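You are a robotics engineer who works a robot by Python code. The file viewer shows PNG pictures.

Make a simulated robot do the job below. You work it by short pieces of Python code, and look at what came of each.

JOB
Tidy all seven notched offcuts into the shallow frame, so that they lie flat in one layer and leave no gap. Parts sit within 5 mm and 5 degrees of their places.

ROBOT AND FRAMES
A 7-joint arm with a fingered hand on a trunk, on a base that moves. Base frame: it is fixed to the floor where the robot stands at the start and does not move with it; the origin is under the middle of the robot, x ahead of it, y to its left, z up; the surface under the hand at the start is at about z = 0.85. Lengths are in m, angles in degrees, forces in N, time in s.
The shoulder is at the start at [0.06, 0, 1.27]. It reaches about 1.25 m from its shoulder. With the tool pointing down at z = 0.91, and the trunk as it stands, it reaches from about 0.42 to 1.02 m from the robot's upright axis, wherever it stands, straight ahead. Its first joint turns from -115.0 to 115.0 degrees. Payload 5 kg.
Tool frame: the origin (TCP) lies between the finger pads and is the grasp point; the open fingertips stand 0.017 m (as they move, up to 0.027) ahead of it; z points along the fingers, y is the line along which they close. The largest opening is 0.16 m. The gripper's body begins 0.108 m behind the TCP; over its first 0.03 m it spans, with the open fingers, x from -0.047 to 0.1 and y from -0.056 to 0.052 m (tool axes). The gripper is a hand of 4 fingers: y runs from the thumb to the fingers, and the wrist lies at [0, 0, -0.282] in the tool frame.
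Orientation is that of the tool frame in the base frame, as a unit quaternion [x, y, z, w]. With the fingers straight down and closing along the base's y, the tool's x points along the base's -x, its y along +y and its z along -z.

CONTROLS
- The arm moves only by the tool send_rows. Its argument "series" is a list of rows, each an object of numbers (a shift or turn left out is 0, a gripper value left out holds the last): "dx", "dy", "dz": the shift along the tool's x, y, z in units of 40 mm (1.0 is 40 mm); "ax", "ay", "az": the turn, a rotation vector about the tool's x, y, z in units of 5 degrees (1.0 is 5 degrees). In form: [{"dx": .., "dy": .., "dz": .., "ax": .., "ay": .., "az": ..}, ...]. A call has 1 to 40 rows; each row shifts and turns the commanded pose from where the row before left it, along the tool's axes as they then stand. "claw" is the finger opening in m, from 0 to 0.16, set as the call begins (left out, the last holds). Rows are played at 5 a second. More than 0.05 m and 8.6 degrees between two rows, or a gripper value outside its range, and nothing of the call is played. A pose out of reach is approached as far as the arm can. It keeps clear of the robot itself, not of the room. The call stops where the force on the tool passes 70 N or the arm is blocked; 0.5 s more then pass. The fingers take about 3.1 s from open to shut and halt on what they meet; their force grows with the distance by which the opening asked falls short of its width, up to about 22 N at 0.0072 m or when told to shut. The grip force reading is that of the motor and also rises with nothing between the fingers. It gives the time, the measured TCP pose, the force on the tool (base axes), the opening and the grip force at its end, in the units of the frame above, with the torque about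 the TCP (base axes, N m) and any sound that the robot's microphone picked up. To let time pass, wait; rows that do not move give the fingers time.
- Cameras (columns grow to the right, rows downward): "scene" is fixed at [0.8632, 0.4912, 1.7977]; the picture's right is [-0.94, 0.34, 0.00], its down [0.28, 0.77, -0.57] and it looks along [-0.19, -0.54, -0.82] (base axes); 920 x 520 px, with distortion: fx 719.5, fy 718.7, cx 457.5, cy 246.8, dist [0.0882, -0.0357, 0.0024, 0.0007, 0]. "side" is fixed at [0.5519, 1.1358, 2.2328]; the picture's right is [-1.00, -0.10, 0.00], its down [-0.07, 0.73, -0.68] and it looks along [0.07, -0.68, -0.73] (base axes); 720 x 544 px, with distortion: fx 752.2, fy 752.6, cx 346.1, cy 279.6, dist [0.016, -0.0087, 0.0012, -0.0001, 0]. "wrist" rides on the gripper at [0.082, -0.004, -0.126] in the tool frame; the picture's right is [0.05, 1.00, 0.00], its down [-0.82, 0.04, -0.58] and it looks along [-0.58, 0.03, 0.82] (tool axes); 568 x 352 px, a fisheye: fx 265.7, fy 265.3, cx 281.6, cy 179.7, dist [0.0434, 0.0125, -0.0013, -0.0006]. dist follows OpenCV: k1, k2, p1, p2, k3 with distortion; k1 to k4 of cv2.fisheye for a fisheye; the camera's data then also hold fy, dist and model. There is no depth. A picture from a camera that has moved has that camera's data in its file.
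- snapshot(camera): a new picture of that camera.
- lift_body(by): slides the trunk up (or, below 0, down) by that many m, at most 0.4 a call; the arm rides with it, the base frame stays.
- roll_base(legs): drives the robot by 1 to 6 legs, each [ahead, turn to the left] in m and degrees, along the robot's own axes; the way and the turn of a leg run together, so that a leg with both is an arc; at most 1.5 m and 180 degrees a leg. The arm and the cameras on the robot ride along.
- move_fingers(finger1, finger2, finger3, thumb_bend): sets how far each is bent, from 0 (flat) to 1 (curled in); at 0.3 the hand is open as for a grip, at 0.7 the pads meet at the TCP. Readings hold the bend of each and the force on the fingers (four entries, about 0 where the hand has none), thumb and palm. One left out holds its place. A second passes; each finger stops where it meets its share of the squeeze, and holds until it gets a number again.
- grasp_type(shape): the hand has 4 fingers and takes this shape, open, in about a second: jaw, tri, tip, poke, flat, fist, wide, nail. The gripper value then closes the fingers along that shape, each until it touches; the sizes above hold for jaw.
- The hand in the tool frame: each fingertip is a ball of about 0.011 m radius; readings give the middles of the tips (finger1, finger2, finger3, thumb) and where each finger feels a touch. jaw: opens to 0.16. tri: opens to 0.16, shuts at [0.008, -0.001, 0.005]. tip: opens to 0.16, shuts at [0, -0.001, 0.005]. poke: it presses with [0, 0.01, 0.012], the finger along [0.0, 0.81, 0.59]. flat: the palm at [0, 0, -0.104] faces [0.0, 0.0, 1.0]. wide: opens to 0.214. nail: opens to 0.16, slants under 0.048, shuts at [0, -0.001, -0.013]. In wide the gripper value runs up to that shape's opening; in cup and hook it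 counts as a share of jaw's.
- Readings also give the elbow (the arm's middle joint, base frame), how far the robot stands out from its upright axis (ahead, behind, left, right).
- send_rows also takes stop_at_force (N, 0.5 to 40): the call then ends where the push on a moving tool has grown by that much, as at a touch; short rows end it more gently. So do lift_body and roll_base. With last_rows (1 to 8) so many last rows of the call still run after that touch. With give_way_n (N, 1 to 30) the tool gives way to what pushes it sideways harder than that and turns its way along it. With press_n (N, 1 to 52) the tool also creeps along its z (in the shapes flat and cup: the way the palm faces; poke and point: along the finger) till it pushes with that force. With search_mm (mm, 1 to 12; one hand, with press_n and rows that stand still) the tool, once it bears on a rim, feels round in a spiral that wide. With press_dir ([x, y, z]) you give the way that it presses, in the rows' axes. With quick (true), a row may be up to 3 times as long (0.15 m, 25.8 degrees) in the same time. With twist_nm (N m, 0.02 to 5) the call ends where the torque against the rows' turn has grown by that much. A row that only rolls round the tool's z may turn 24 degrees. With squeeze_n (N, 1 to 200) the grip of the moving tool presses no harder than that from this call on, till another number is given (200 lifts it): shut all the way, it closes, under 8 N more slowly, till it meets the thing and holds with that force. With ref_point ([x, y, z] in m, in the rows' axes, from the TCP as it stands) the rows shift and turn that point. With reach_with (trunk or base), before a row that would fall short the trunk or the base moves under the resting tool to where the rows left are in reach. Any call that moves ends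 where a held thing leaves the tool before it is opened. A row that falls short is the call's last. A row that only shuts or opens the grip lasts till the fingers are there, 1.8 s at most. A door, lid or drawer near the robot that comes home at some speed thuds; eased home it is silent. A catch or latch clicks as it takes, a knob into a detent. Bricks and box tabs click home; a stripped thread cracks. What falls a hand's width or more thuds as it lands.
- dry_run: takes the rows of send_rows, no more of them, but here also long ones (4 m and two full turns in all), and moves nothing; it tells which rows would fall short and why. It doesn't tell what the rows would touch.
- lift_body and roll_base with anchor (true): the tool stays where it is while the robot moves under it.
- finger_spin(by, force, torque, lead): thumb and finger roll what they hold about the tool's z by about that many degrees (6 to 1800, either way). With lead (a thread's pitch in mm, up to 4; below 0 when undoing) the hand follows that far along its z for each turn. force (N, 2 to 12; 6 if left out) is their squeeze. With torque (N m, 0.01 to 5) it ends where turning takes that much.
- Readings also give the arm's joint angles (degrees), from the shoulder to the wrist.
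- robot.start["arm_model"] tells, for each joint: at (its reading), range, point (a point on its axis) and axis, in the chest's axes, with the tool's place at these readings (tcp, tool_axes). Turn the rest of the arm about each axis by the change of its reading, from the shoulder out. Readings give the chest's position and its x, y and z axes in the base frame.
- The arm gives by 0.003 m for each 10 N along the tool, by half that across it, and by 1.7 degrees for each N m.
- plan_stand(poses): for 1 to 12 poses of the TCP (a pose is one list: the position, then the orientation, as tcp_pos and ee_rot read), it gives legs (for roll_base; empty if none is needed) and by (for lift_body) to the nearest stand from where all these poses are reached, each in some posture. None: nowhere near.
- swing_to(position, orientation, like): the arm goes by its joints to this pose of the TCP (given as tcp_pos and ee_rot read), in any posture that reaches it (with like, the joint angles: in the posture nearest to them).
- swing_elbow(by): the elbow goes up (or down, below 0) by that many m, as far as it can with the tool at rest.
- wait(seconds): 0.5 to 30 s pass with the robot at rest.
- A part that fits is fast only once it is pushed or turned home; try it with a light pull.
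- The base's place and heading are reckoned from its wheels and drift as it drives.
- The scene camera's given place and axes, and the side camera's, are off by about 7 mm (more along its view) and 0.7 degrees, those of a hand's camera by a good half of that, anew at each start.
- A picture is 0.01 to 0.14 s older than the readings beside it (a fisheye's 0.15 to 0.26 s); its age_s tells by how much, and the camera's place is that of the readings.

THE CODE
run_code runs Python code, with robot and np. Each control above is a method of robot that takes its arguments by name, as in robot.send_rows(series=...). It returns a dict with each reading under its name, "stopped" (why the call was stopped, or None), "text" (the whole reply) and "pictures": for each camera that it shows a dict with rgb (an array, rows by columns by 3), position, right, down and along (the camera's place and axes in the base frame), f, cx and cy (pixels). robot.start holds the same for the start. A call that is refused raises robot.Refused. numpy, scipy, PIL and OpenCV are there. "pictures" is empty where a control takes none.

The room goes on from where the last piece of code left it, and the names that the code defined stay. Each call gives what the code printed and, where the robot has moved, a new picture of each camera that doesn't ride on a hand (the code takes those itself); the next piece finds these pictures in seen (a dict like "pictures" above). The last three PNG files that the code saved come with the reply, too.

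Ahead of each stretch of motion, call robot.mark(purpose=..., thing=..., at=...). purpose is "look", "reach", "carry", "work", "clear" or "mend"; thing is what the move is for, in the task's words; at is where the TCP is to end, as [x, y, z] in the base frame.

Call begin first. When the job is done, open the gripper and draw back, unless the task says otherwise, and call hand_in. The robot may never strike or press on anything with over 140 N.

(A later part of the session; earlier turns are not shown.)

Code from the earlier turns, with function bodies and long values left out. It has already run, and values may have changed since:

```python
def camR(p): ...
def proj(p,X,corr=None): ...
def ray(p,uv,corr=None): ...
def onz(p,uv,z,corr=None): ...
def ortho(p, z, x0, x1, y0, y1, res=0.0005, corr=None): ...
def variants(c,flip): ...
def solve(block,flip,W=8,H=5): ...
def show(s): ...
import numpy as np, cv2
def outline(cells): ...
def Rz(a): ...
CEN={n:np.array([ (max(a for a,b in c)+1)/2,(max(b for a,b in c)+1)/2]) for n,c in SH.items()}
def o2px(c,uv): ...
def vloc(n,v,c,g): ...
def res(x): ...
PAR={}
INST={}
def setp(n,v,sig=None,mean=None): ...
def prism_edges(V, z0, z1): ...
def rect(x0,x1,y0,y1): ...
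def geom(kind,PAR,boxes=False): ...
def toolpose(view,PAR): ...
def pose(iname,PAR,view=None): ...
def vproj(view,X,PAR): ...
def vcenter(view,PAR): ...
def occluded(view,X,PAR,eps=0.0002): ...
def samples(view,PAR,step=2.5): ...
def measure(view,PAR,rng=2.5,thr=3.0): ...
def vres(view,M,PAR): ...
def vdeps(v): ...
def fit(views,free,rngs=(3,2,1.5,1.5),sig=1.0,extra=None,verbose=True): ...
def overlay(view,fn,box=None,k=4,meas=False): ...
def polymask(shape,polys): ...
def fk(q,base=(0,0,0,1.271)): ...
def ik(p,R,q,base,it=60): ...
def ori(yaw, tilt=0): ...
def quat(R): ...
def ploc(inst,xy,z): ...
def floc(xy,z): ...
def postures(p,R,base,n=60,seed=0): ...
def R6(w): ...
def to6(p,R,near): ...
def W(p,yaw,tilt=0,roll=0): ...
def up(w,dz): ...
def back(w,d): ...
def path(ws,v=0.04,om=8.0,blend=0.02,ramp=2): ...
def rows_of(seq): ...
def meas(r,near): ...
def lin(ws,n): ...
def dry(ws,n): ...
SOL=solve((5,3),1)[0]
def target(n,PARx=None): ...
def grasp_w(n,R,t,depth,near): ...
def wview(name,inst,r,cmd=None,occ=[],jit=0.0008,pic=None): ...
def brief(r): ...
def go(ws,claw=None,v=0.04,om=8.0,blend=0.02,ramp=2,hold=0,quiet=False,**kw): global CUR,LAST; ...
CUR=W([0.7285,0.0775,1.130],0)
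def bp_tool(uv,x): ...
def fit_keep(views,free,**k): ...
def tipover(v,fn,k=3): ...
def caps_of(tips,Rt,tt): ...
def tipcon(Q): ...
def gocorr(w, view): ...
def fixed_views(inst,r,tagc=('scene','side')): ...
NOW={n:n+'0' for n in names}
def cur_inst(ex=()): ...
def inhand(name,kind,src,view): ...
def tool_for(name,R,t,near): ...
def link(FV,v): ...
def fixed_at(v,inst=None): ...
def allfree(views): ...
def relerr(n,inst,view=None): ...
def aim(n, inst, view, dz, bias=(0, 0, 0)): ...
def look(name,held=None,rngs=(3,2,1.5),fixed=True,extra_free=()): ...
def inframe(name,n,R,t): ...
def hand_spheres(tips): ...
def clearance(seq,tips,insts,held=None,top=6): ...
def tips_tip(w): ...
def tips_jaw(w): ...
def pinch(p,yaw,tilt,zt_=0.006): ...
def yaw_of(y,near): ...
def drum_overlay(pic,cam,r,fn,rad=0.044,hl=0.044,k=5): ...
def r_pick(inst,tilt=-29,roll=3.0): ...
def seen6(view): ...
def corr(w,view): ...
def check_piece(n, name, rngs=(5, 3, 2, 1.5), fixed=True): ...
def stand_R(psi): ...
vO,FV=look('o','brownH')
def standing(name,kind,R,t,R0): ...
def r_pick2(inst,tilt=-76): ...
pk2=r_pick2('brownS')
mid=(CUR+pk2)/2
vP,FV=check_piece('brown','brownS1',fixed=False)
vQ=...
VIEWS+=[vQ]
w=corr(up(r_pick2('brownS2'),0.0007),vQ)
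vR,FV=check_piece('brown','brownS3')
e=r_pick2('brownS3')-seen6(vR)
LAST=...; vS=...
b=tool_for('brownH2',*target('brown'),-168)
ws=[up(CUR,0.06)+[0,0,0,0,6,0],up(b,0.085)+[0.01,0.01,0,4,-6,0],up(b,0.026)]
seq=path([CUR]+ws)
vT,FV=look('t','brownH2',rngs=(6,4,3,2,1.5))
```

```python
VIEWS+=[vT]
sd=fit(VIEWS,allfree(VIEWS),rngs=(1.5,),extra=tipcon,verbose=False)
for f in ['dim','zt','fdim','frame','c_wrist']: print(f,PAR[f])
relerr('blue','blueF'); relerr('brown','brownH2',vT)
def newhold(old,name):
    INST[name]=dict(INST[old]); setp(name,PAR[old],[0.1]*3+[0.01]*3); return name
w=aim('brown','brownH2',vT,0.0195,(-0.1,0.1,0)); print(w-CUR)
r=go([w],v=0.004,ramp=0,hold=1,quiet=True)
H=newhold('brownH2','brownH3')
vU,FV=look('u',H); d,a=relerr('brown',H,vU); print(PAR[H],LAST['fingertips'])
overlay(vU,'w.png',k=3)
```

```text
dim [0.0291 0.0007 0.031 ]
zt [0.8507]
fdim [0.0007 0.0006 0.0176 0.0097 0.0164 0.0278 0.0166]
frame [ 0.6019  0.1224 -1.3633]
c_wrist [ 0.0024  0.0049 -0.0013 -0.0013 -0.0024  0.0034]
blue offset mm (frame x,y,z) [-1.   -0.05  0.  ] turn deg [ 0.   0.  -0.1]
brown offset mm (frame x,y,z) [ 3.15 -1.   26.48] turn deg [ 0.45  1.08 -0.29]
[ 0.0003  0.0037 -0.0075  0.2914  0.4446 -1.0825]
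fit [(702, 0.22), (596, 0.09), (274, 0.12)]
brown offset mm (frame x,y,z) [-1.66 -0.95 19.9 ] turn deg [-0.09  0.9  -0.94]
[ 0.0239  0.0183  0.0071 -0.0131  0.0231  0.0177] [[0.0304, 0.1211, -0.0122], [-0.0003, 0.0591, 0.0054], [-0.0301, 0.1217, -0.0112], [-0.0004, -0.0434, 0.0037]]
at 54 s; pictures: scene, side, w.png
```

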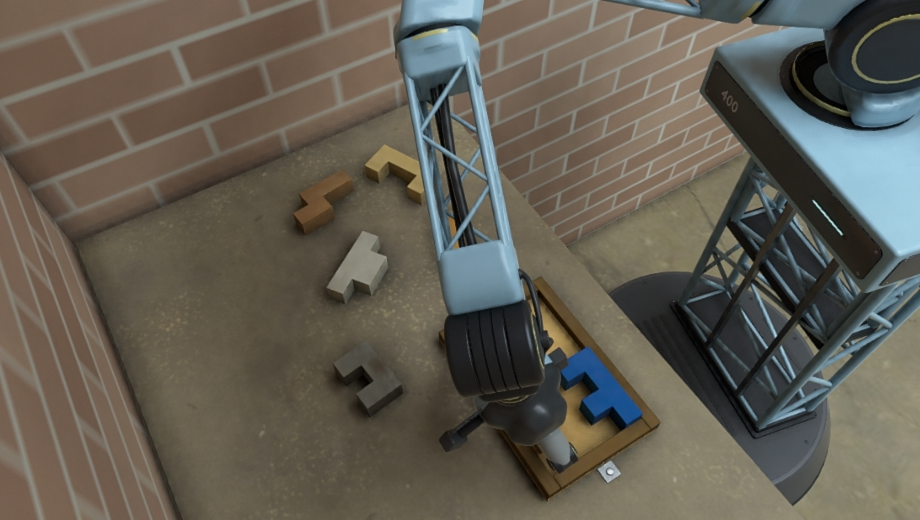

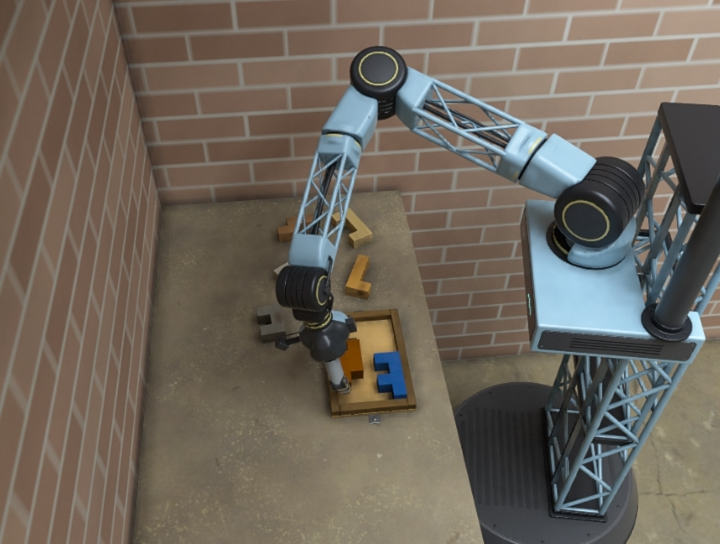

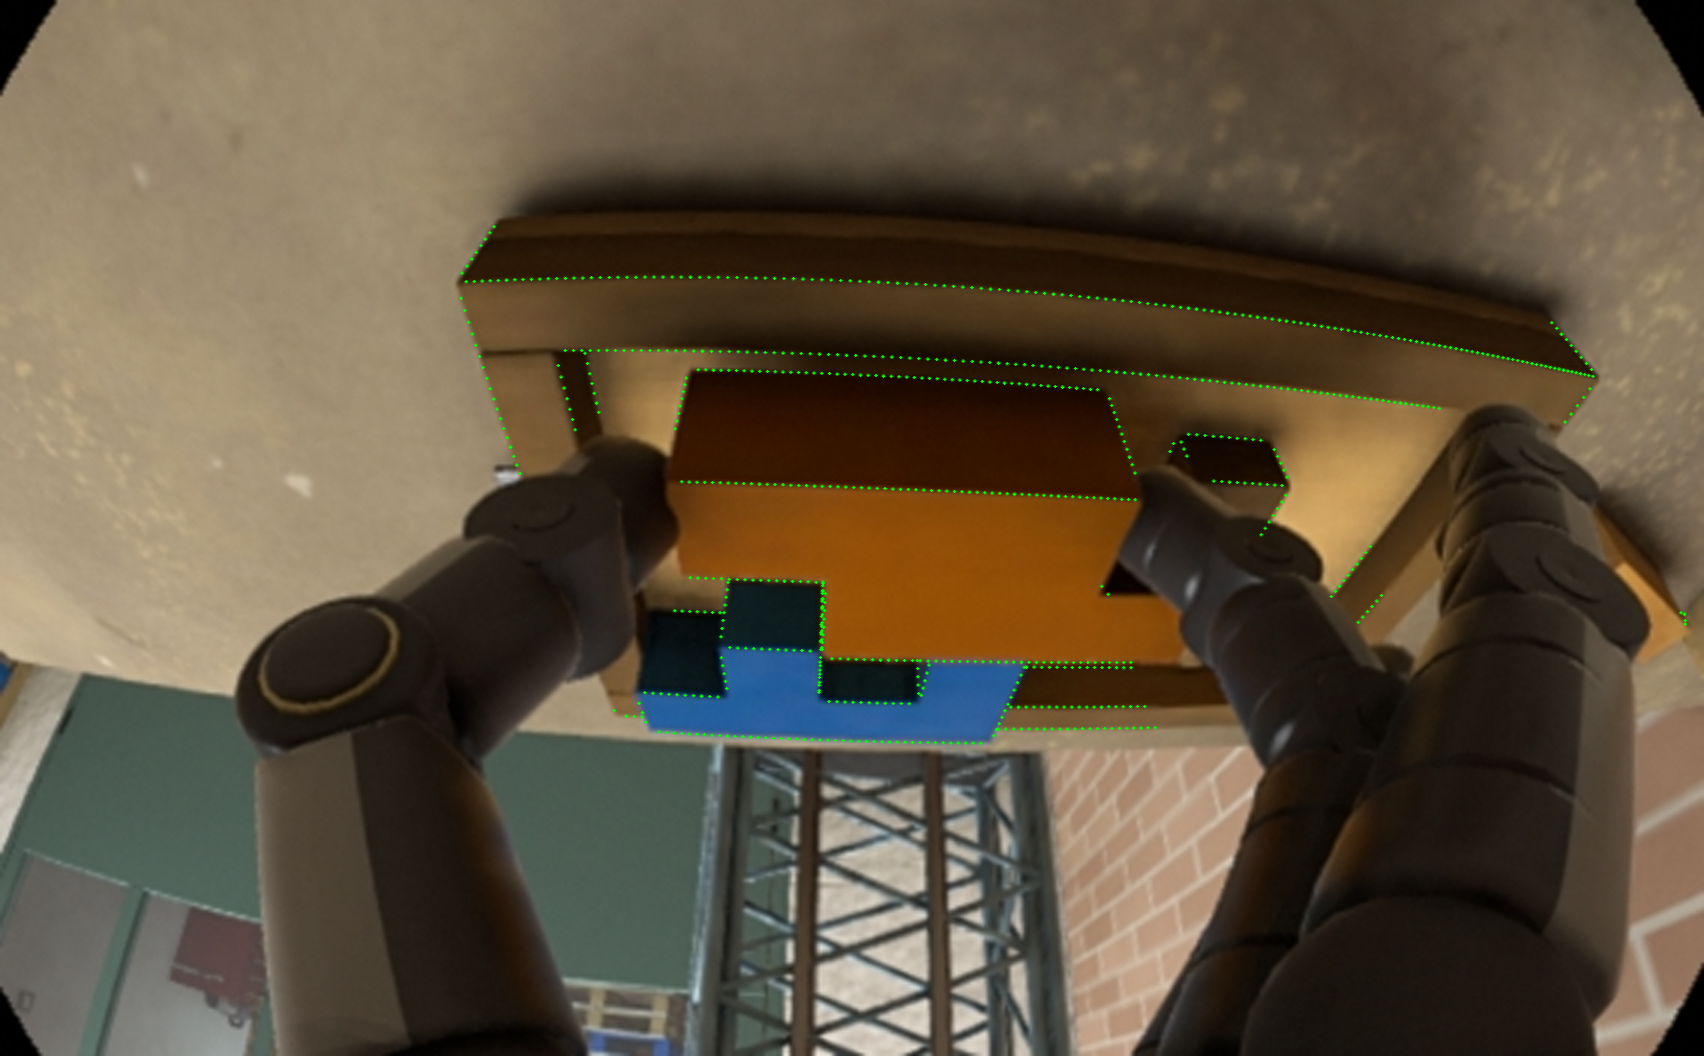

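```python
print(seen6(vT),seen6(vU),CUR)
w=aim('brown',H,vU,0.003,(-0.3,0.0,0)); print(w-CUR)
r=go([w],v=0.004,ramp=0,hold=1,stop_at_force=3)
H=newhold(H,'brownH4')
vV,FV=look('v',H); d,a=relerr('brown',H,vV); print(PAR[H],seen6(vV))
sd=fit([vV]+FV,[H,'j_v'],rngs=(1.5,)); print(sd)
overlay(vV,'w.png',k=3)
```

```text
[   0.65      0.1819    0.916  -168.4      14.5813    0.6538] [   0.6496    0.1874    0.9095 -168.4079   15.0717   -0.1083] [   0.6519    0.1866    0.9083 -168.2549   14.8939   -0.3966]
[ 0.0007 -0.0007 -0.0172  0.9358 -0.0877 -0.9045]
t 55.9 stop None tcp [   0.6514    0.186     0.8933 -167.6601   15.1702   -1.3725] F [-2.3, 0.6, 0.5] T [0.04, 0.0, -0.03] w 0.1534 gf 12.3 ff [0.0, 11.8, 0.0, 0.0, 12.1, 0.0]
   tips [[0.0304, 0.1211, -0.0122], [-0.0003, 0.0591, 0.0054], [-0.0301, 0.1217, -0.0112], [-0.0004, -0.0434, 0.0037]] q [28.4, 77.6, 67.4, 113.8, 107.3, -71.6, -25.4]
    touch: [-, [-0.0001, 0.0523, 0.0054], -, [-0.0004, -0.0342, 0.0046]]
    joints allow a turn about the tool's z of: [240.0, -150.0]
   cmd [   0.6526    0.1859    0.8911 -167.3191   14.8063   -1.3011]
fit [(665, 0.25), (589, 0.09), (265, 0.12)]
brown offset mm (frame x,y,z) [-0.2   0.92  2.89] turn deg [-1.21 -0.72  0.12]
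[ 0.0132  0.0005  0.0047 -0.0137  0.0232  0.0179] [   0.6519    0.187     0.892  -167.6266   15.1685   -1.166 ]
fit [(665, 0.25), (589, 0.09), (265, 0.12)]
{'brownH4': array([0.0157, 0.0048, 0.011 , 0.0004, 0.0003, 0.0005]), 'j_v': array([0.0005, 0.0005, 0.0004, 0.0001, 0.0001, 0.0001])}
at 56 s; pictures: scene, side, w.png
```

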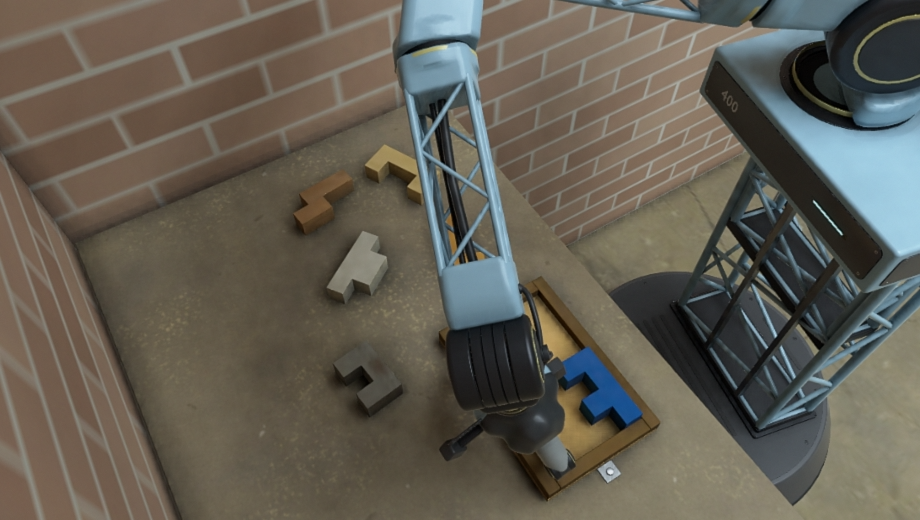

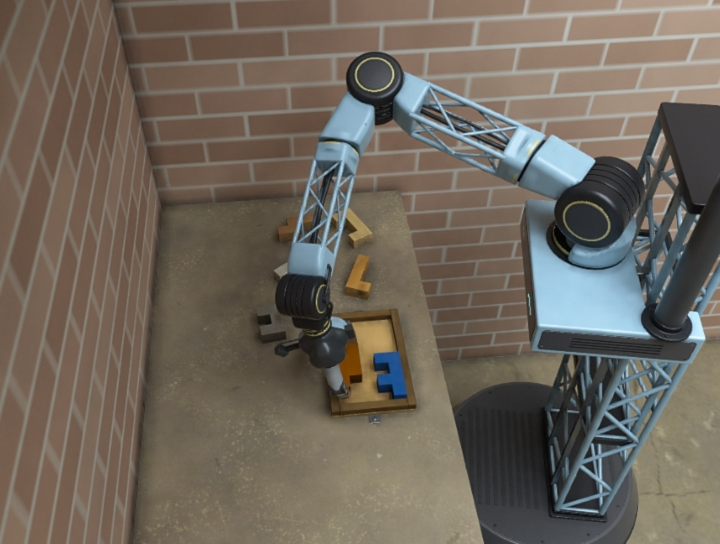

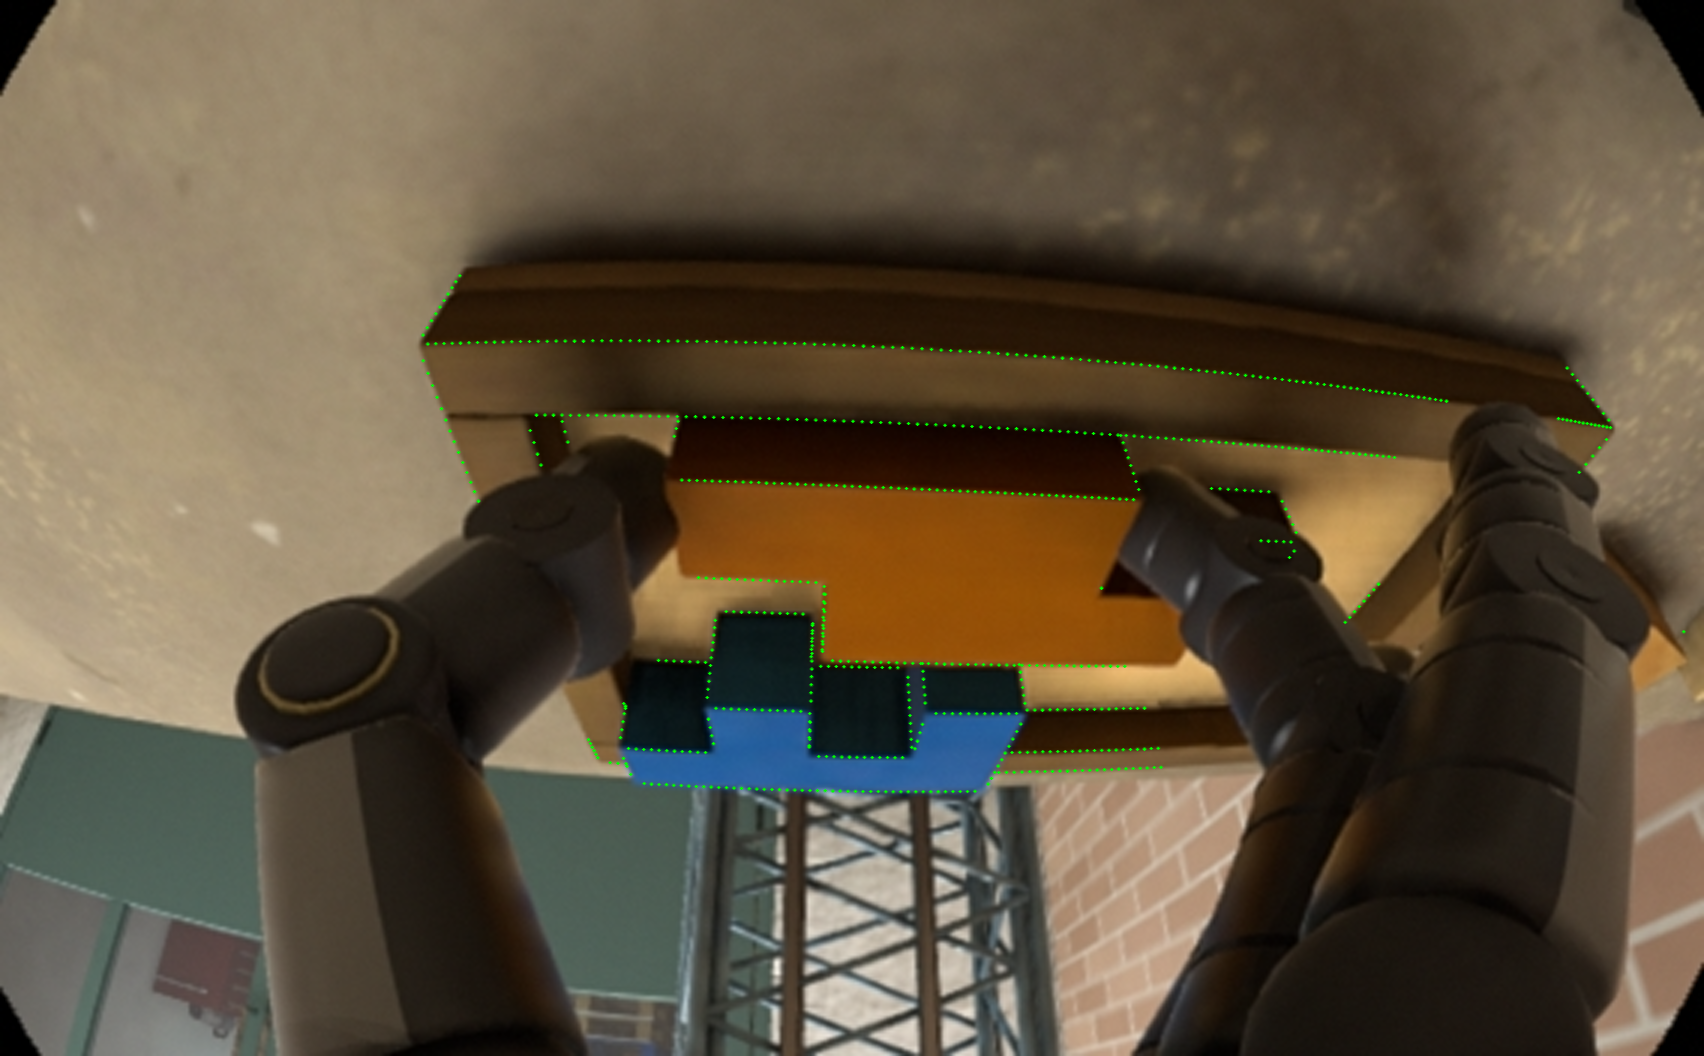

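```python
Rf,_=pose('frame',PAR)
w=CUR.copy(); w[:3]+=Rf@np.array([0,-0.0005,-0.004]); w[5]+=0.3
r=go([w],v=0.002,ramp=0,stop_at_force=2.5)
H=newhold(H,'brownH5')
vW,FV=look('w',H); d,a=relerr('brown',H,vW)
if d[2]<1.2 and abs(d[0])<1.0 and -0.5<d[1]:
    robot.mark(purpose='clear',thing='brown offcut',at=list(map(float,up(CUR,0.07)[:3])))
    r=robot.move_fingers(finger2=0.43,thumb_bend=0.505); LAST=r; brief(r)
    inframe('brownF','brown',*pose(H,PAR,vW))
    vX,FV=look('x',extra_free=['brownF']); d,a=relerr('brown','brownF'); overlay(vX,'w.png',k=2)
```

```text
t 57.0 stop stopped in row 3: the force on the tool changed by as much as was asked; the commanded pose now lies on the row's line, as far along as the tool got tcp [   0.6517    0.1854    0.8899 -167.3235   15.0587   -1.2265] F [-0.7, -0.3, -1.0] T [0.04, -0.01, 0.0] w 0.1532 gf 11.8 ff [0.1, 12.0, 0.0, 0.0, 12.0, 0.1]
   tips [[0.0304, 0.1211, -0.0122], [-0.0003, 0.06, 0.0059], [-0.0301, 0.1217, -0.0112], [-0.0004, -0.0434, 0.0037]] q [28.5, 77.7, 67.3, 113.9, 107.1, -71.4, -25.6]
    touch: [-, [-0.0007, 0.0524, 0.0059], -, [0.0001, -0.034, 0.004]]
    joints allow a turn about the tool's z of: [240.0, -150.0]
    stopped in row 3: the force on the tool changed by as much as was asked; the commanded pose now lies on the row's line, as far along as the tool got
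   cmd [   0.6517    0.1854    0.8899 -167.3235   15.0587   -1.2265]
fit [(670, 0.23), (589, 0.09), (261, 0.12)]
brown offset mm (frame x,y,z) [0.43 0.96 0.24] turn deg [-0.16 -0.26  0.17]
t 58.3 stop None tcp [   0.6518    0.1857    0.89   -167.3235   15.0587   -1.2265] F [0.3, -0.2, 0.1] T [0.02, -0.02, 0.02] w 0.1596 gf 0.0 ff [0.0, 0.1, 0.1, 0.0, 0.1, 0.0]
   tips [[0.0304, 0.1211, -0.0122], [-0.0002, 0.0648, 0.0063], [-0.0303, 0.12, -0.0115], [0.0002, -0.05, 0.0038]] q [28.5, 77.7, 67.3, 113.8, 107.1, -71.4, -25.6]
    mean force: [-0.03, -0.73, 0.02]
fit [(700, 0.23), (589, 0.09), (258, 0.12)]
brown offset mm (frame x,y,z) [-0.15  1.01  0.  ] turn deg [0.   0.   0.31]
at 58 s; pictures: scene, side, w.png
```

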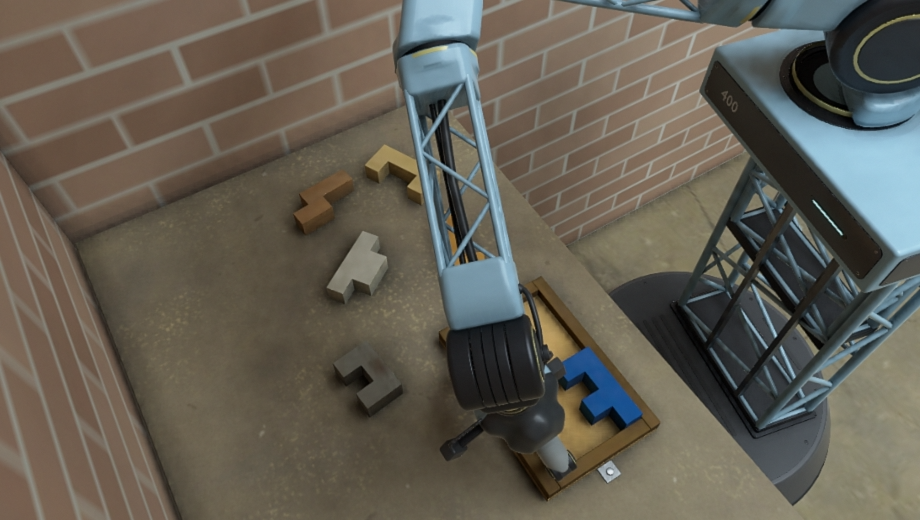

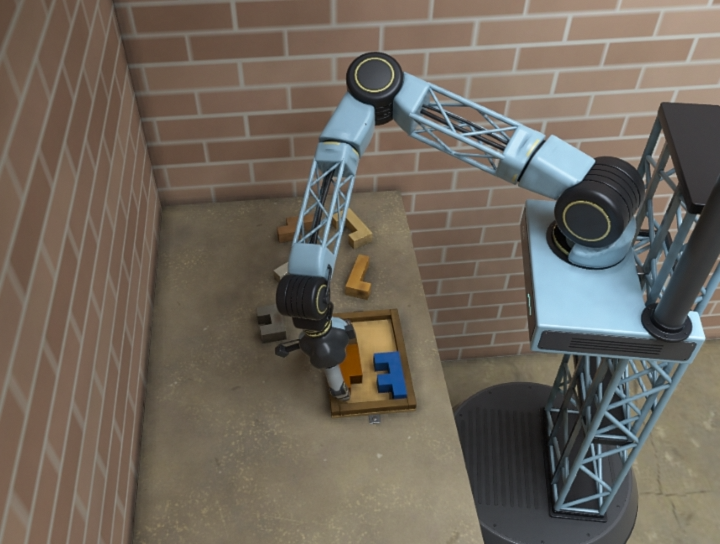

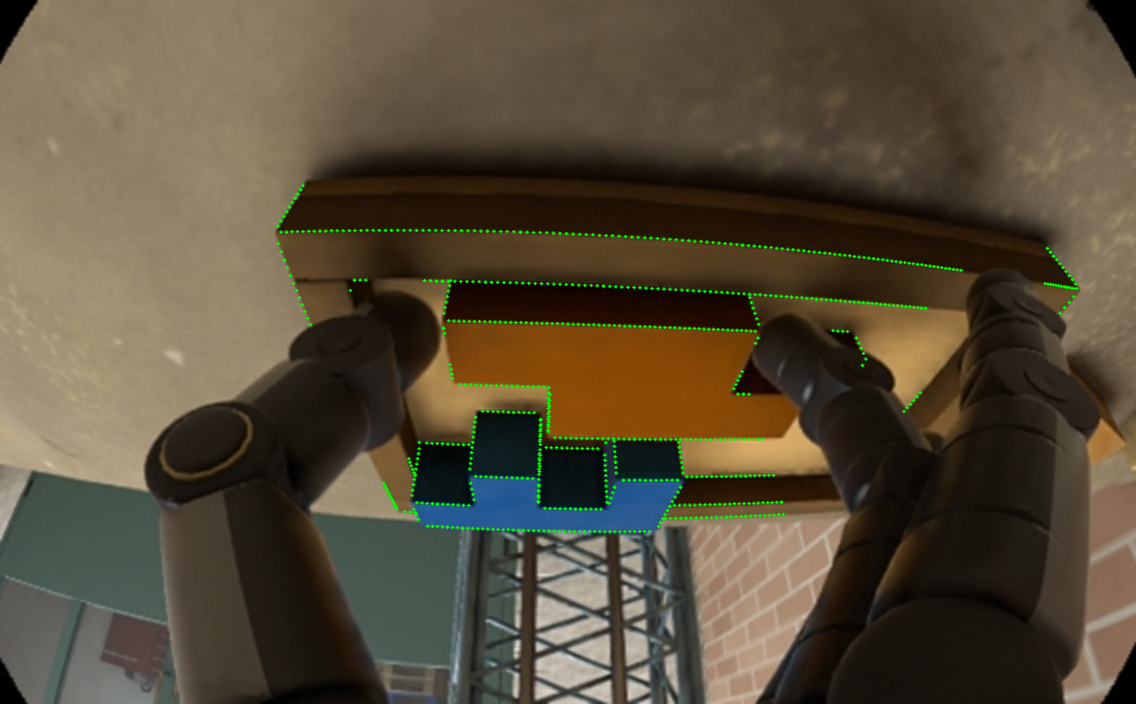

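```python
VIEWS+=[vX]
GR={'light':((1.45,1.0),(0,1),0.0568),'tan':((1.5,1.42),(1,0),0.0277),'dark':((1.5,0.5),(0,-1),0.0277),'yellow':((2.0,0.5),(0,-1),0.0277)}
def jaw_w(n,R,t,depth,near):
    xy,fd,wd=GR[n]; p=R@np.r_[(np.array(xy)-CEN[n])*PAR['dim'][0],PAR['dim'][2]/2-depth]+t
    w=W(p,yaw_of(R@np.r_[fd,0],near),0,-np.degrees(0.002/(wd+0.023)))
    return back(w,0.005)
g=jaw_w('light',*pose(NOW['light'],PAR),0.0058,-133); print(g,R6(g)@[0,0.039,0.006]+g[:3],R6(g)@[0,-0.041,0.004]+g[:3])
w1=up(CUR,0.075)+[0.02,-0.03,0,4,-5,0]
r=go([up(CUR,0.04),w1],quiet=True,blend=0.012)
robot.mark(purpose='reach',thing='light grey offcut',at=list(map(float,g[:3])))
LAST=robot.grasp_type(shape='jaw')
vY,FV=look('y',extra_free=['brownF']); relerr('brown','brownF'); VIEWS+=[vY]
ws=[up(g,0.085)+[-0.015,0.03,0,-3,0,0],up(g,0.04)]
seq=path([CUR]+ws); clearance(seq,tips_jaw(0.16),cur_inst()); clearance([g],tips_jaw(0.08),cur_inst())
print(robot.dry_run(series=rows_of(seq+[g]))['text'])
r=go(ws,claw=0.08,hold=1)
vZ,FV=check_piece('light','light1'); print(jaw_w('light',*pose(NOW['light'],PAR),0.0058,-133)-seen6(vZ)); overlay(vZ,'w.png',k=2)
relerr('brown','brownF')
```

```text
[   0.8036   -0.1255    0.8809 -133.4681    0.       -1.436 ] [ 0.832  -0.1525  0.8759] [ 0.774  -0.0974  0.8759]
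fit [(1012, 0.18), (692, 0.09), (298, 0.11)]
brown offset mm (frame x,y,z) [-0.41  0.92  0.  ] turn deg [0.   0.   0.53]
f3-tan0 39.5@11; thumb-table 51.9@11; thumb-brownF 55.6@2; f2-tan0 55.7@11; f1-table 56.0@11; f3-table 56.0@11
f1-light0 11.7@0; f3-light0 11.7@0; f2-light0 11.7@0; thumb-light0 12.2@0; thumb-table 12.9@0; f1-table 15.0@0
every row is in reach
fingertips at the last pose, as now bent (base frame): [[0.89, -0.166, 0.876], [0.867, -0.186, 0.875], [0.849, -0.21, 0.876], [0.738, -0.063, 0.873]]
t 63.6 stop None tcp [   0.8045   -0.1246    0.921  -133.4863   -0.4201   -1.0534] F [0.5, 0.0, 0.0] T [0.03, -0.01, 0.0] w 0.0801 gf 0.0 ff [0.1, 0.0, 0.0, 0.0, 0.0, 0.0]
   tips [[0.0302, 0.0502, 0.0058], [-0.0009, 0.0503, 0.0055], [-0.0295, 0.0501, 0.0059], [0.0005, -0.0533, 0.0043]] q [58.3, 76.9, 70.9, 106.9, 96.4, -67.8, -91.1]
    joints allow a turn about the tool's z of: [300.0, -80.0]
   cmd [   0.8036   -0.1255    0.9209 -133.4681    0.       -1.436 ]
fit [(565, 0.22), (1026, 0.1), (472, 0.11)]
light moved [-0.0002 -0.     -0.0014]
[-0.0014 -0.0014 -0.0391 -0.0644  0.4279 -0.3497]
brown offset mm (frame x,y,z) [-0.41  0.92  0.  ] turn deg [0.   0.   0.53]
at 64 s; pictures: scene, side, w.png
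```

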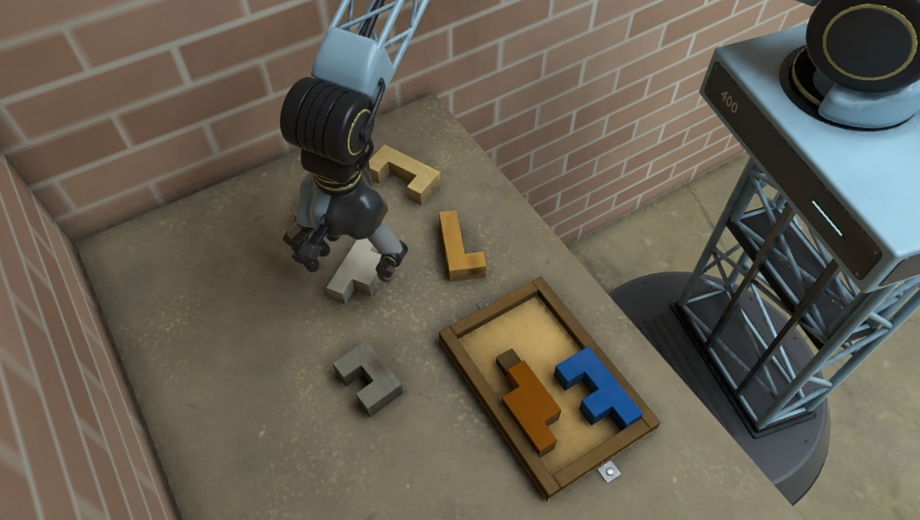

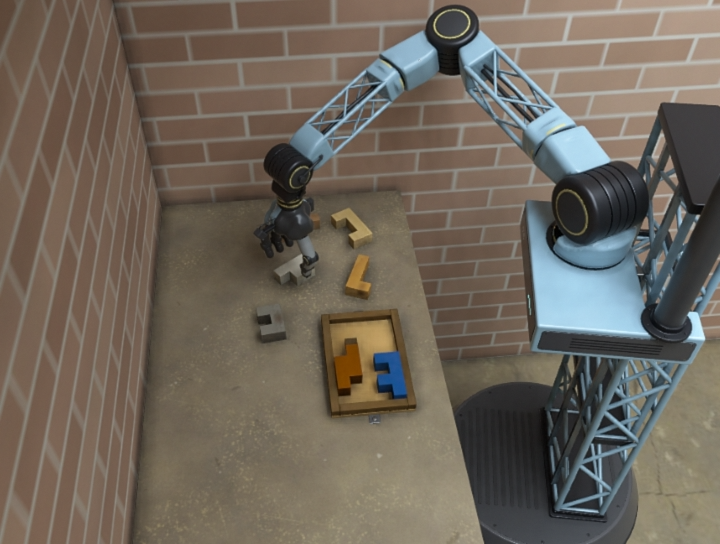

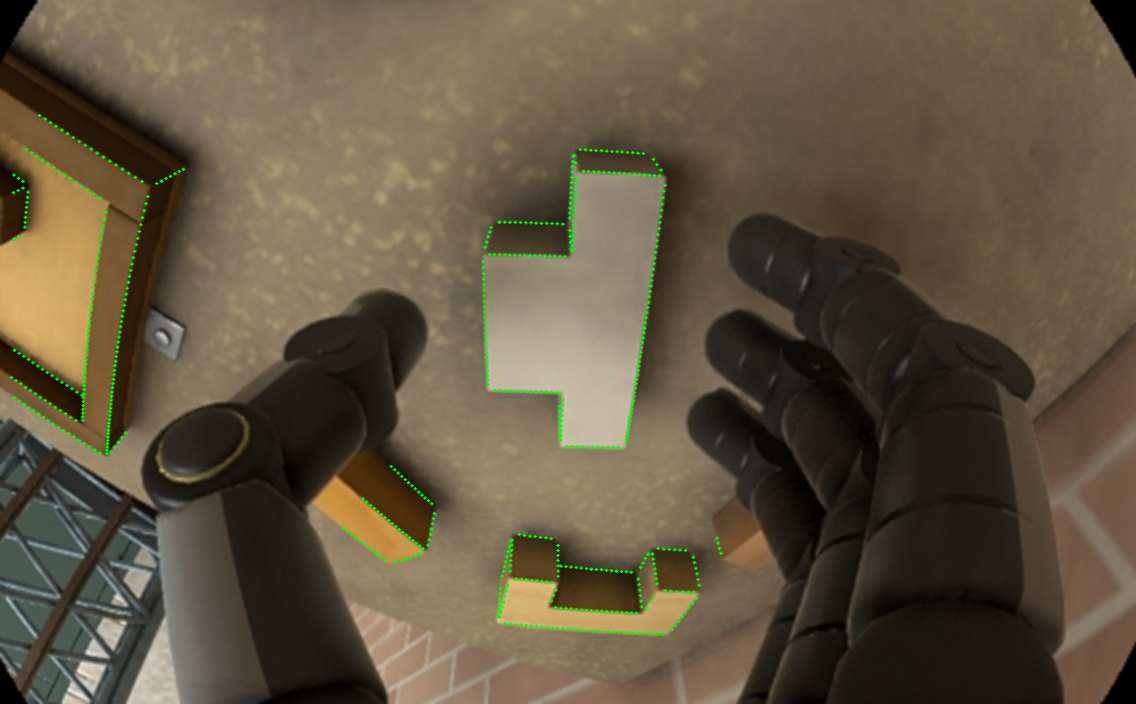

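```python
VIEWS+=[vZ]+FV
Ru=Rz(np.radians(11.85))
print('elbow',LAST['elbow'],np.array(LAST['elbow'])@Ru)
def tips_in(inst,view):
    Rb,tb=pose(inst,PAR,view); Rt,tt=toolpose(view,PAR)
    print('tips in piece',np.array([(Rb.T@(Rt@tp+tt-tb))*1000 for tp in view['r']['fingertips']]).round(1).tolist())
CNT=[0]
def nm(s): CNT[0]+=1; return f'{s}_{CNT[0]}'
def pick_jaw(n,view,near,opening,depth=0.0058,tol=(0.002,0.002,0.001)):
    g=corr(jaw_w(n,*pose(NOW[n],PAR),depth,near),view)
    r=go([g],v=0.02,claw=opening,hold=1,quiet=True)
    for it in range(2):
        v,FV=check_piece(n,nm(n)); e=jaw_w(n,*pose(NOW[n],PAR),depth,near)-seen6(v); et=R6(CUR).T@e[:3]; print('left',et,e[3:])
        if np.abs(et).max()>0.005: print('large miss'); overlay(v,'w.png',k=2); return None,None
        if (np.abs(et)<=tol).all() or it==1: break
        w=CUR.copy(); w[:3]+=e[:3]; r=go([w],v=0.005,ramp=0,hold=1,quiet=True)
    r=go([],claw=GR[n][2]-0.011,hold=1,squeeze_n=15)
    H=nm(n+'H'); inhand(H,n,NOW[n],v); del NOW[n]
    v2,FV=look(nm('v'),H,rngs=(5,3,2,1.5)); print(np.degrees(PAR[H][:3]),PAR[H][3:]); tips_in(H,v2); overlay(v2,'w.png',k=2)
    return H,v2
H,v=pick_jaw('light',vZ,-133,0.072)
```

```text
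elbow [0.461, -0.3935, 1.3666] [ 0.3704 -0.4798  1.3666]
fit [(573, 0.2), (1003, 0.1), (468, 0.12)]
light moved [ 0.0003  0.0001 -0.0018]
left [ 0.0005 -0.0004 -0.0009] [-0.0981 -0.0498 -0.0535]
t 66.4 stop None tcp [   0.803    -0.1267    0.8804 -133.5886   -0.0751   -1.279 ] F [0.7, 0.0, 0.8] T [0.0, -0.01, 0.01] w 0.0525 gf 14.8 ff [4.9, 4.9, 5.0, 0.0, 14.9, 0.1]
   tips [[0.0293, 0.0378, 0.006], [0.0001, 0.0373, 0.0063], [-0.0306, 0.0363, 0.0064], [0.0005, -0.0379, 0.0041]] q [57.4, 79.7, 68.2, 106.1, 92.8, -66.4, -90.1]
    mean force: [-0.16, -0.07, 0.22]
    touch: [[0.0305, 0.0275, 0.0064], [-0.0002, 0.0281, 0.0063], [-0.0298, 0.0281, 0.0064], [0.0003, -0.0296, 0.0038]]
    joints allow a turn about the tool's z of: [260.0, -80.0]
   cmd [   0.8023   -0.127     0.8818 -133.5325    0.4279   -1.7857]
fit [(524, 0.19), (996, 0.09), (462, 0.12)]
[ 0.6411 -0.0848  0.0701] [-0.0153 -0.0007  0.0135]
tips in piece [[-44.7, 38.1, 8.9], [-15.5, 37.7, 8.6], [15.2, 36.8, 8.4], [-15.6, -37.5, 8.1]]
at 66 s; pictures: scene, side, w.png
```

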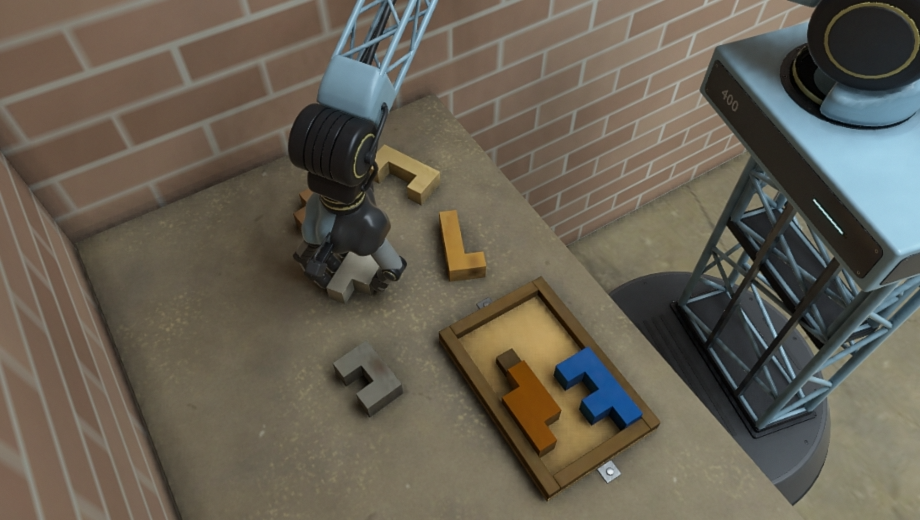

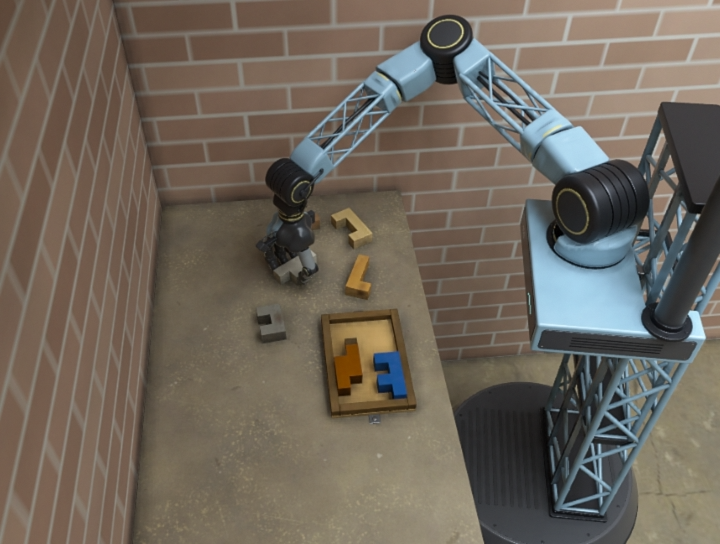

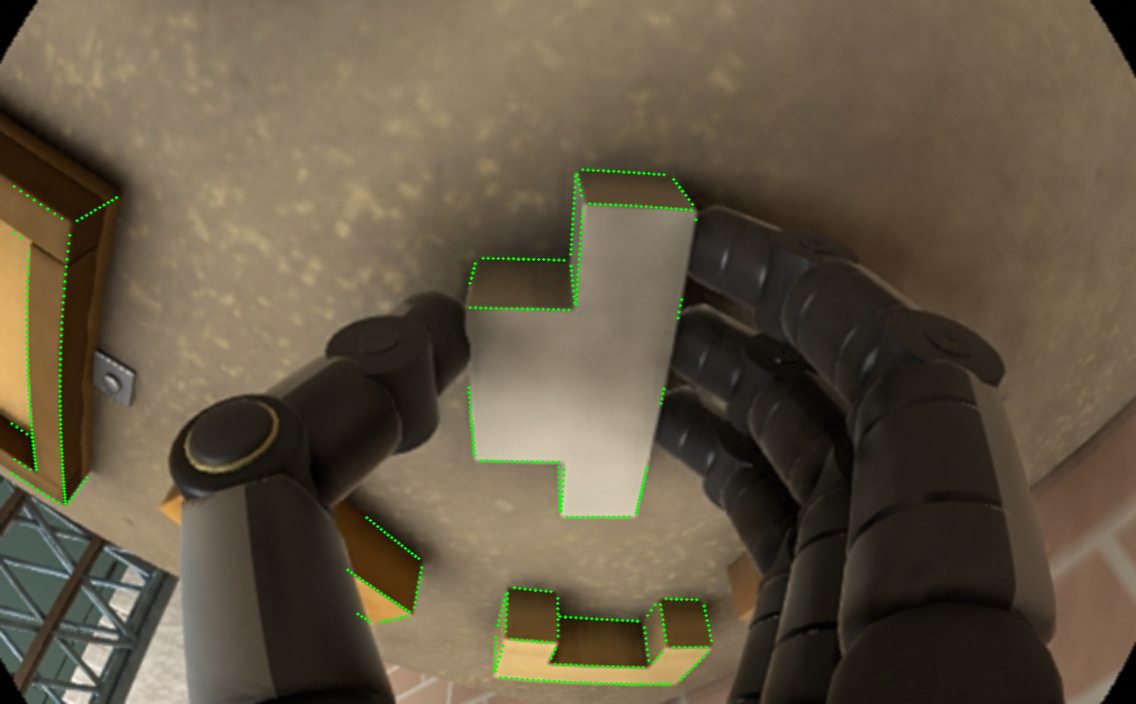

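```python
b=tool_for(H,*target('light'),12); print(b)
ws=[up(CUR,0.085),up(b,0.11),up(b,0.04)]
seq=path([CUR]+ws); print(len(seq)); print(robot.dry_run(series=rows_of(seq+[b]))['text'])
base=(0.111,0.0006,0,LAST['chest position'][2])
w1=up(CUR,0.085); q1,e=ik(w1[:3],R6(w1),LAST['joint angles'],base); print(q1,e)
w2=up(b,0.10); q2,e=ik(w2[:3],R6(w2),[-20,35,5,130,-10,15,-70],base); print(q2,e)
sq=[]
for s in np.linspace(0,1,13):
    t,Rc,pts,axs=fk(q1+(q2-q1)*s,base); w=to6(t,Rc,-60); sq.append(w); print(w.round(3),'elbow v',(pts[3]@Ru)[1].round(3),'lean',np.degrees(np.arccos(-Rc[2,2])).round(0))
clearance(sq,LAST['fingertips'],cur_inst(),H)
```

```text
[ 0.5832  0.2078  0.8895 12.0587 -0.033  -2.0236]
26
would fall short: row 20, 21, 22, 23 (row 20: joint 7 at its end (1 is at the shoulder); short by 0.008 m and 3.0 degrees; another posture of the arm reaches the last pose; with reach_with the robot looks for a place from which the rows are in reach)
fingertips at the last pose, as now bent (base frame): [[0.546, 0.239, 0.886], [0.575, 0.245, 0.886], [0.605, 0.251, 0.886], [0.591, 0.172, 0.885]]
[ 59.1254  74.033   73.8433 107.5029  99.2326 -70.6225 -91.6762] 4.7783257753741514e-05
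[-17.5031  27.8446   9.0188 133.5636  -6.9821  18.5801 -69.982 ] 2.2853925090603794e-05
[   0.802   -0.127    0.967 -133.533    0.426   -1.786] elbow v -0.478 lean 2.0
[   0.837   -0.09     0.955 -124.407   -0.201  -11.361] elbow v -0.446 lean 11.0
[   0.866   -0.044    0.951 -113.638   -0.347  -19.629] elbow v -0.41 lean 20.0
[   0.884    0.01     0.951 -101.241    0.321  -26.278] elbow v -0.368 lean 26.0
[  0.889   0.069   0.955 -87.366   1.906 -30.996] elbow v -0.324 lean 31.0
[  0.877   0.129   0.958 -72.462   4.159 -33.534] elbow v -0.278 lean 34.0
[  0.851   0.183   0.959 -57.281   6.491 -33.801] elbow v -0.231 lean 34.0
[  0.812   0.226   0.96  -42.656   8.201 -31.921] elbow v -0.184 lean 33.0
[  0.765   0.254   0.96  -29.188   8.795 -28.199] elbow v -0.14 lean 29.0
[  0.714   0.266   0.961 -17.106   8.119 -23.015] elbow v -0.098 lean 24.0
[  0.664   0.26    0.965  -6.351   6.278 -16.733] elbow v -0.06 lean 18.0
[ 0.62   0.24   0.974  3.287  3.487 -9.655] elbow v -0.028 lean 10.0
[ 0.583  0.208  0.989 12.06  -0.032 -2.024] elbow v -0.001 lean 2.0
held-dark0 31.5@3; thumb-dark0 37.2@3; held-brownF 41.6@10; thumb-brownF 46.9@10; held-frame 51.4@10; thumb-frame 61.0@9
at 66 s; pictures: scene, side
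```

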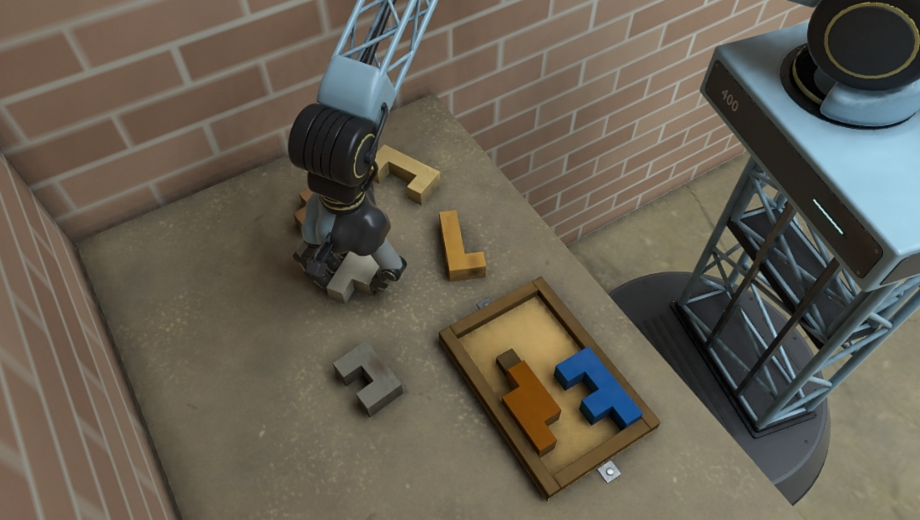

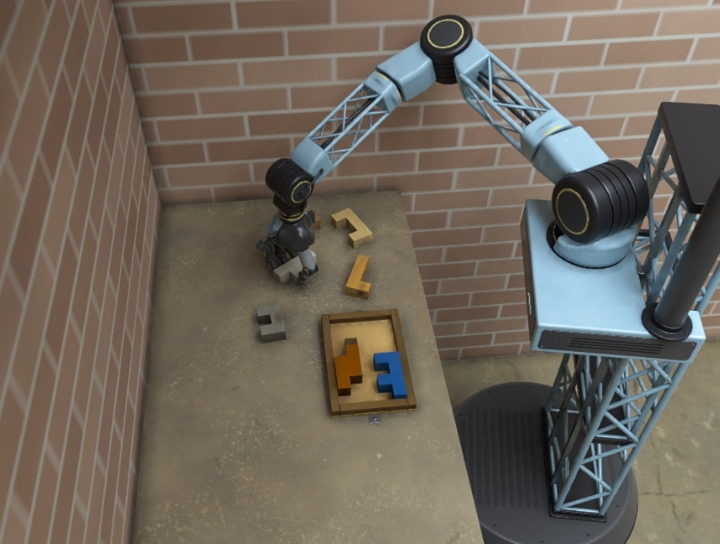

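```python
robot.mark(purpose='carry',thing='light grey offcut',at=list(map(float,b[:3])))
r=go([up(CUR,0.105)],quiet=True); print(r['elbow'],r['stopped'])
w2=up(b,0.115); q2,e=ik(w2[:3],R6(w2),q2,base)
r=robot.swing_to(position=list(map(float,w2[:3])),orientation=list(map(float,quat(R6(w2)))),like=list(map(float,q2))); LAST=r; CUR=w2.copy(); brief(r)
if not r['stopped']:
    r=go([up(b,0.040)],hold=1,v=0.03)
    H=newhold(H,nm('lightH'))
    v,FV=look(nm('v'),H,rngs=(6,4,3,2,1.5)); d,a=relerr('light',H,v); print(PAR[H]); overlay(v,'w.png',k=3)
```

```text
[0.4518, -0.3929, 1.4096] None
Traceback (most recent call last):
  File "code38", line 5, in <module>
    r=robot.swing_to(position=list(map(float,w2[:3])),orientation=list(map(float,quat(R6(w2)))),like=list(map(float,q2))); LAST=r; CUR=w2.copy(); brief(r)
Refused: it found no way there; nothing moved
at 68 s; pictures: scene, side
```

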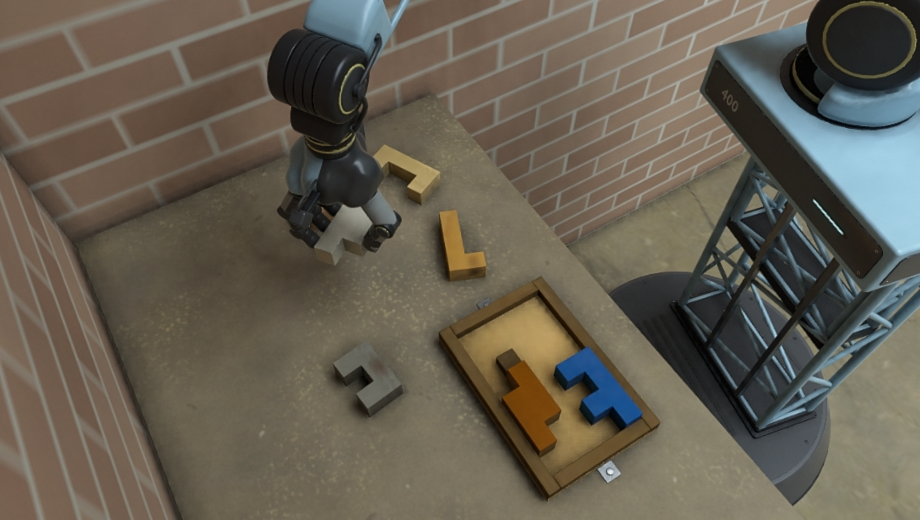

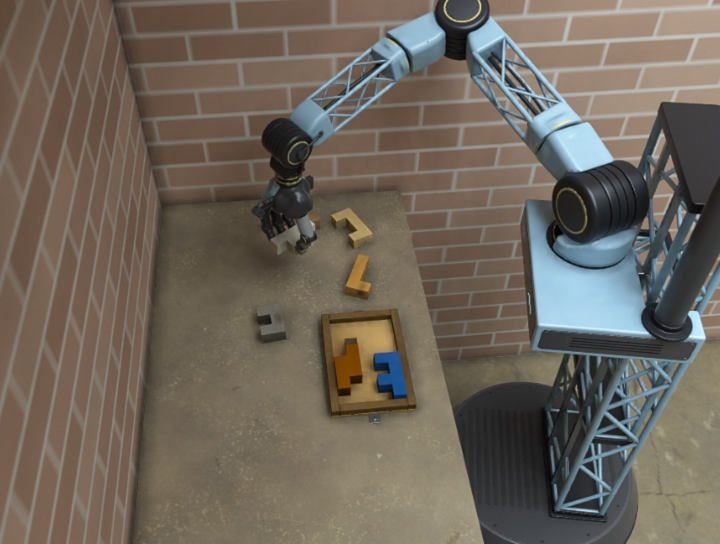

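```python
q1=np.array(LAST['joint angles']); print(q1)
def swing_eval(q1,q2,held=None):
    T=[fk(q1+(q2-q1)*s,base) for s in np.linspace(0,1,21)]; Pp=np.array([t[0] for t in T]); d=Pp[-1]-Pp[0]; s=np.clip((Pp-Pp[0])@d/(d@d),0,1)
    dev=np.linalg.norm(Pp-Pp[0]-np.outer(s,d),axis=1).max(); sink=min(Pp[0,2],Pp[-1,2])-Pp[:,2].min(); lean=max(np.degrees(np.arccos(-t[1][2,2])) for t in T)
    return round(dev,3),round(sink,3),round(lean),[to6(t[0],t[1],-60) for t in T]
for dxy in ([0,0],[0.04,0.0],[0.07,0.0]):
  for init in ([-40,35,-25,130,50,20,-130],[-20,35,5,130,-10,15,-70],[0,35,30,130,-45,25,-40],[20,40,55,130,-60,40,-40]):
    w2=up(b,0.115); w2[:2]+=dxy; q2,e=ik(w2[:3],R6(w2),init,base); print(dxy,q2.round(0),round(e,4),swing_eval(q1,q2)[:3])
```

```text
[ 59.6  72.8  75.1 107.5 101.1 -71.1 -92.5]
[0, 0] [ -55.   30.  -33.  134.   43.   27. -117.] 0.0 (np.float64(0.182), np.float64(0.135), 17)
[0, 0] [-17.  26.  10. 134.  -7.  20. -70.] 0.0001 (np.float64(0.217), np.float64(0.017), 35)
[0, 0] [  6.  30.  36. 134. -38.  25. -41.] 0.0 (np.float64(0.268), np.float64(0.0), 48)
[0, 0] [ 20.  38.  53. 134. -56.  34. -25.] 0.0 (np.float64(0.3), np.float64(0.0), 55)
[0.04, 0.0] [ -53.   33.  -34.  129.   42.   30. -117.] 0.0 (np.float64(0.185), np.float64(0.141), 18)
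[0.04, 0.0] [-15.  28.  10. 129.  -7.  23. -72.] 0.0 (np.float64(0.213), np.float64(0.017), 36)
[0.04, 0.0] [  7.  33.  36. 129. -37.  28. -44.] 0.0 (np.float64(0.261), np.float64(0.0), 49)
[0.04, 0.0] [ 20.  41.  53. 129. -55.  37. -29.] 0.0 (np.float64(0.293), np.float64(0.0), 56)
[0.07, 0.0] [ -51.   35.  -34.  125.   41.   32. -117.] 0.0 (np.float64(0.187), np.float64(0.146), 18)
[0.07, 0.0] [-13.  30.  10. 125.  -7.  26. -73.] 0.0 (np.float64(0.209), np.float64(0.017), 37)
[0.07, 0.0] [  8.  35.  36. 125. -37.  31. -46.] 0.0001 (np.float64(0.257), np.float64(0.0), 49)
[0.07, 0.0] [ 21.  43.  53. 125. -54.  39. -32.] 0.0 (np.float64(0.287), np.float64(0.0), 57)
at 68 s; pictures: none, as the robot has not moved
```

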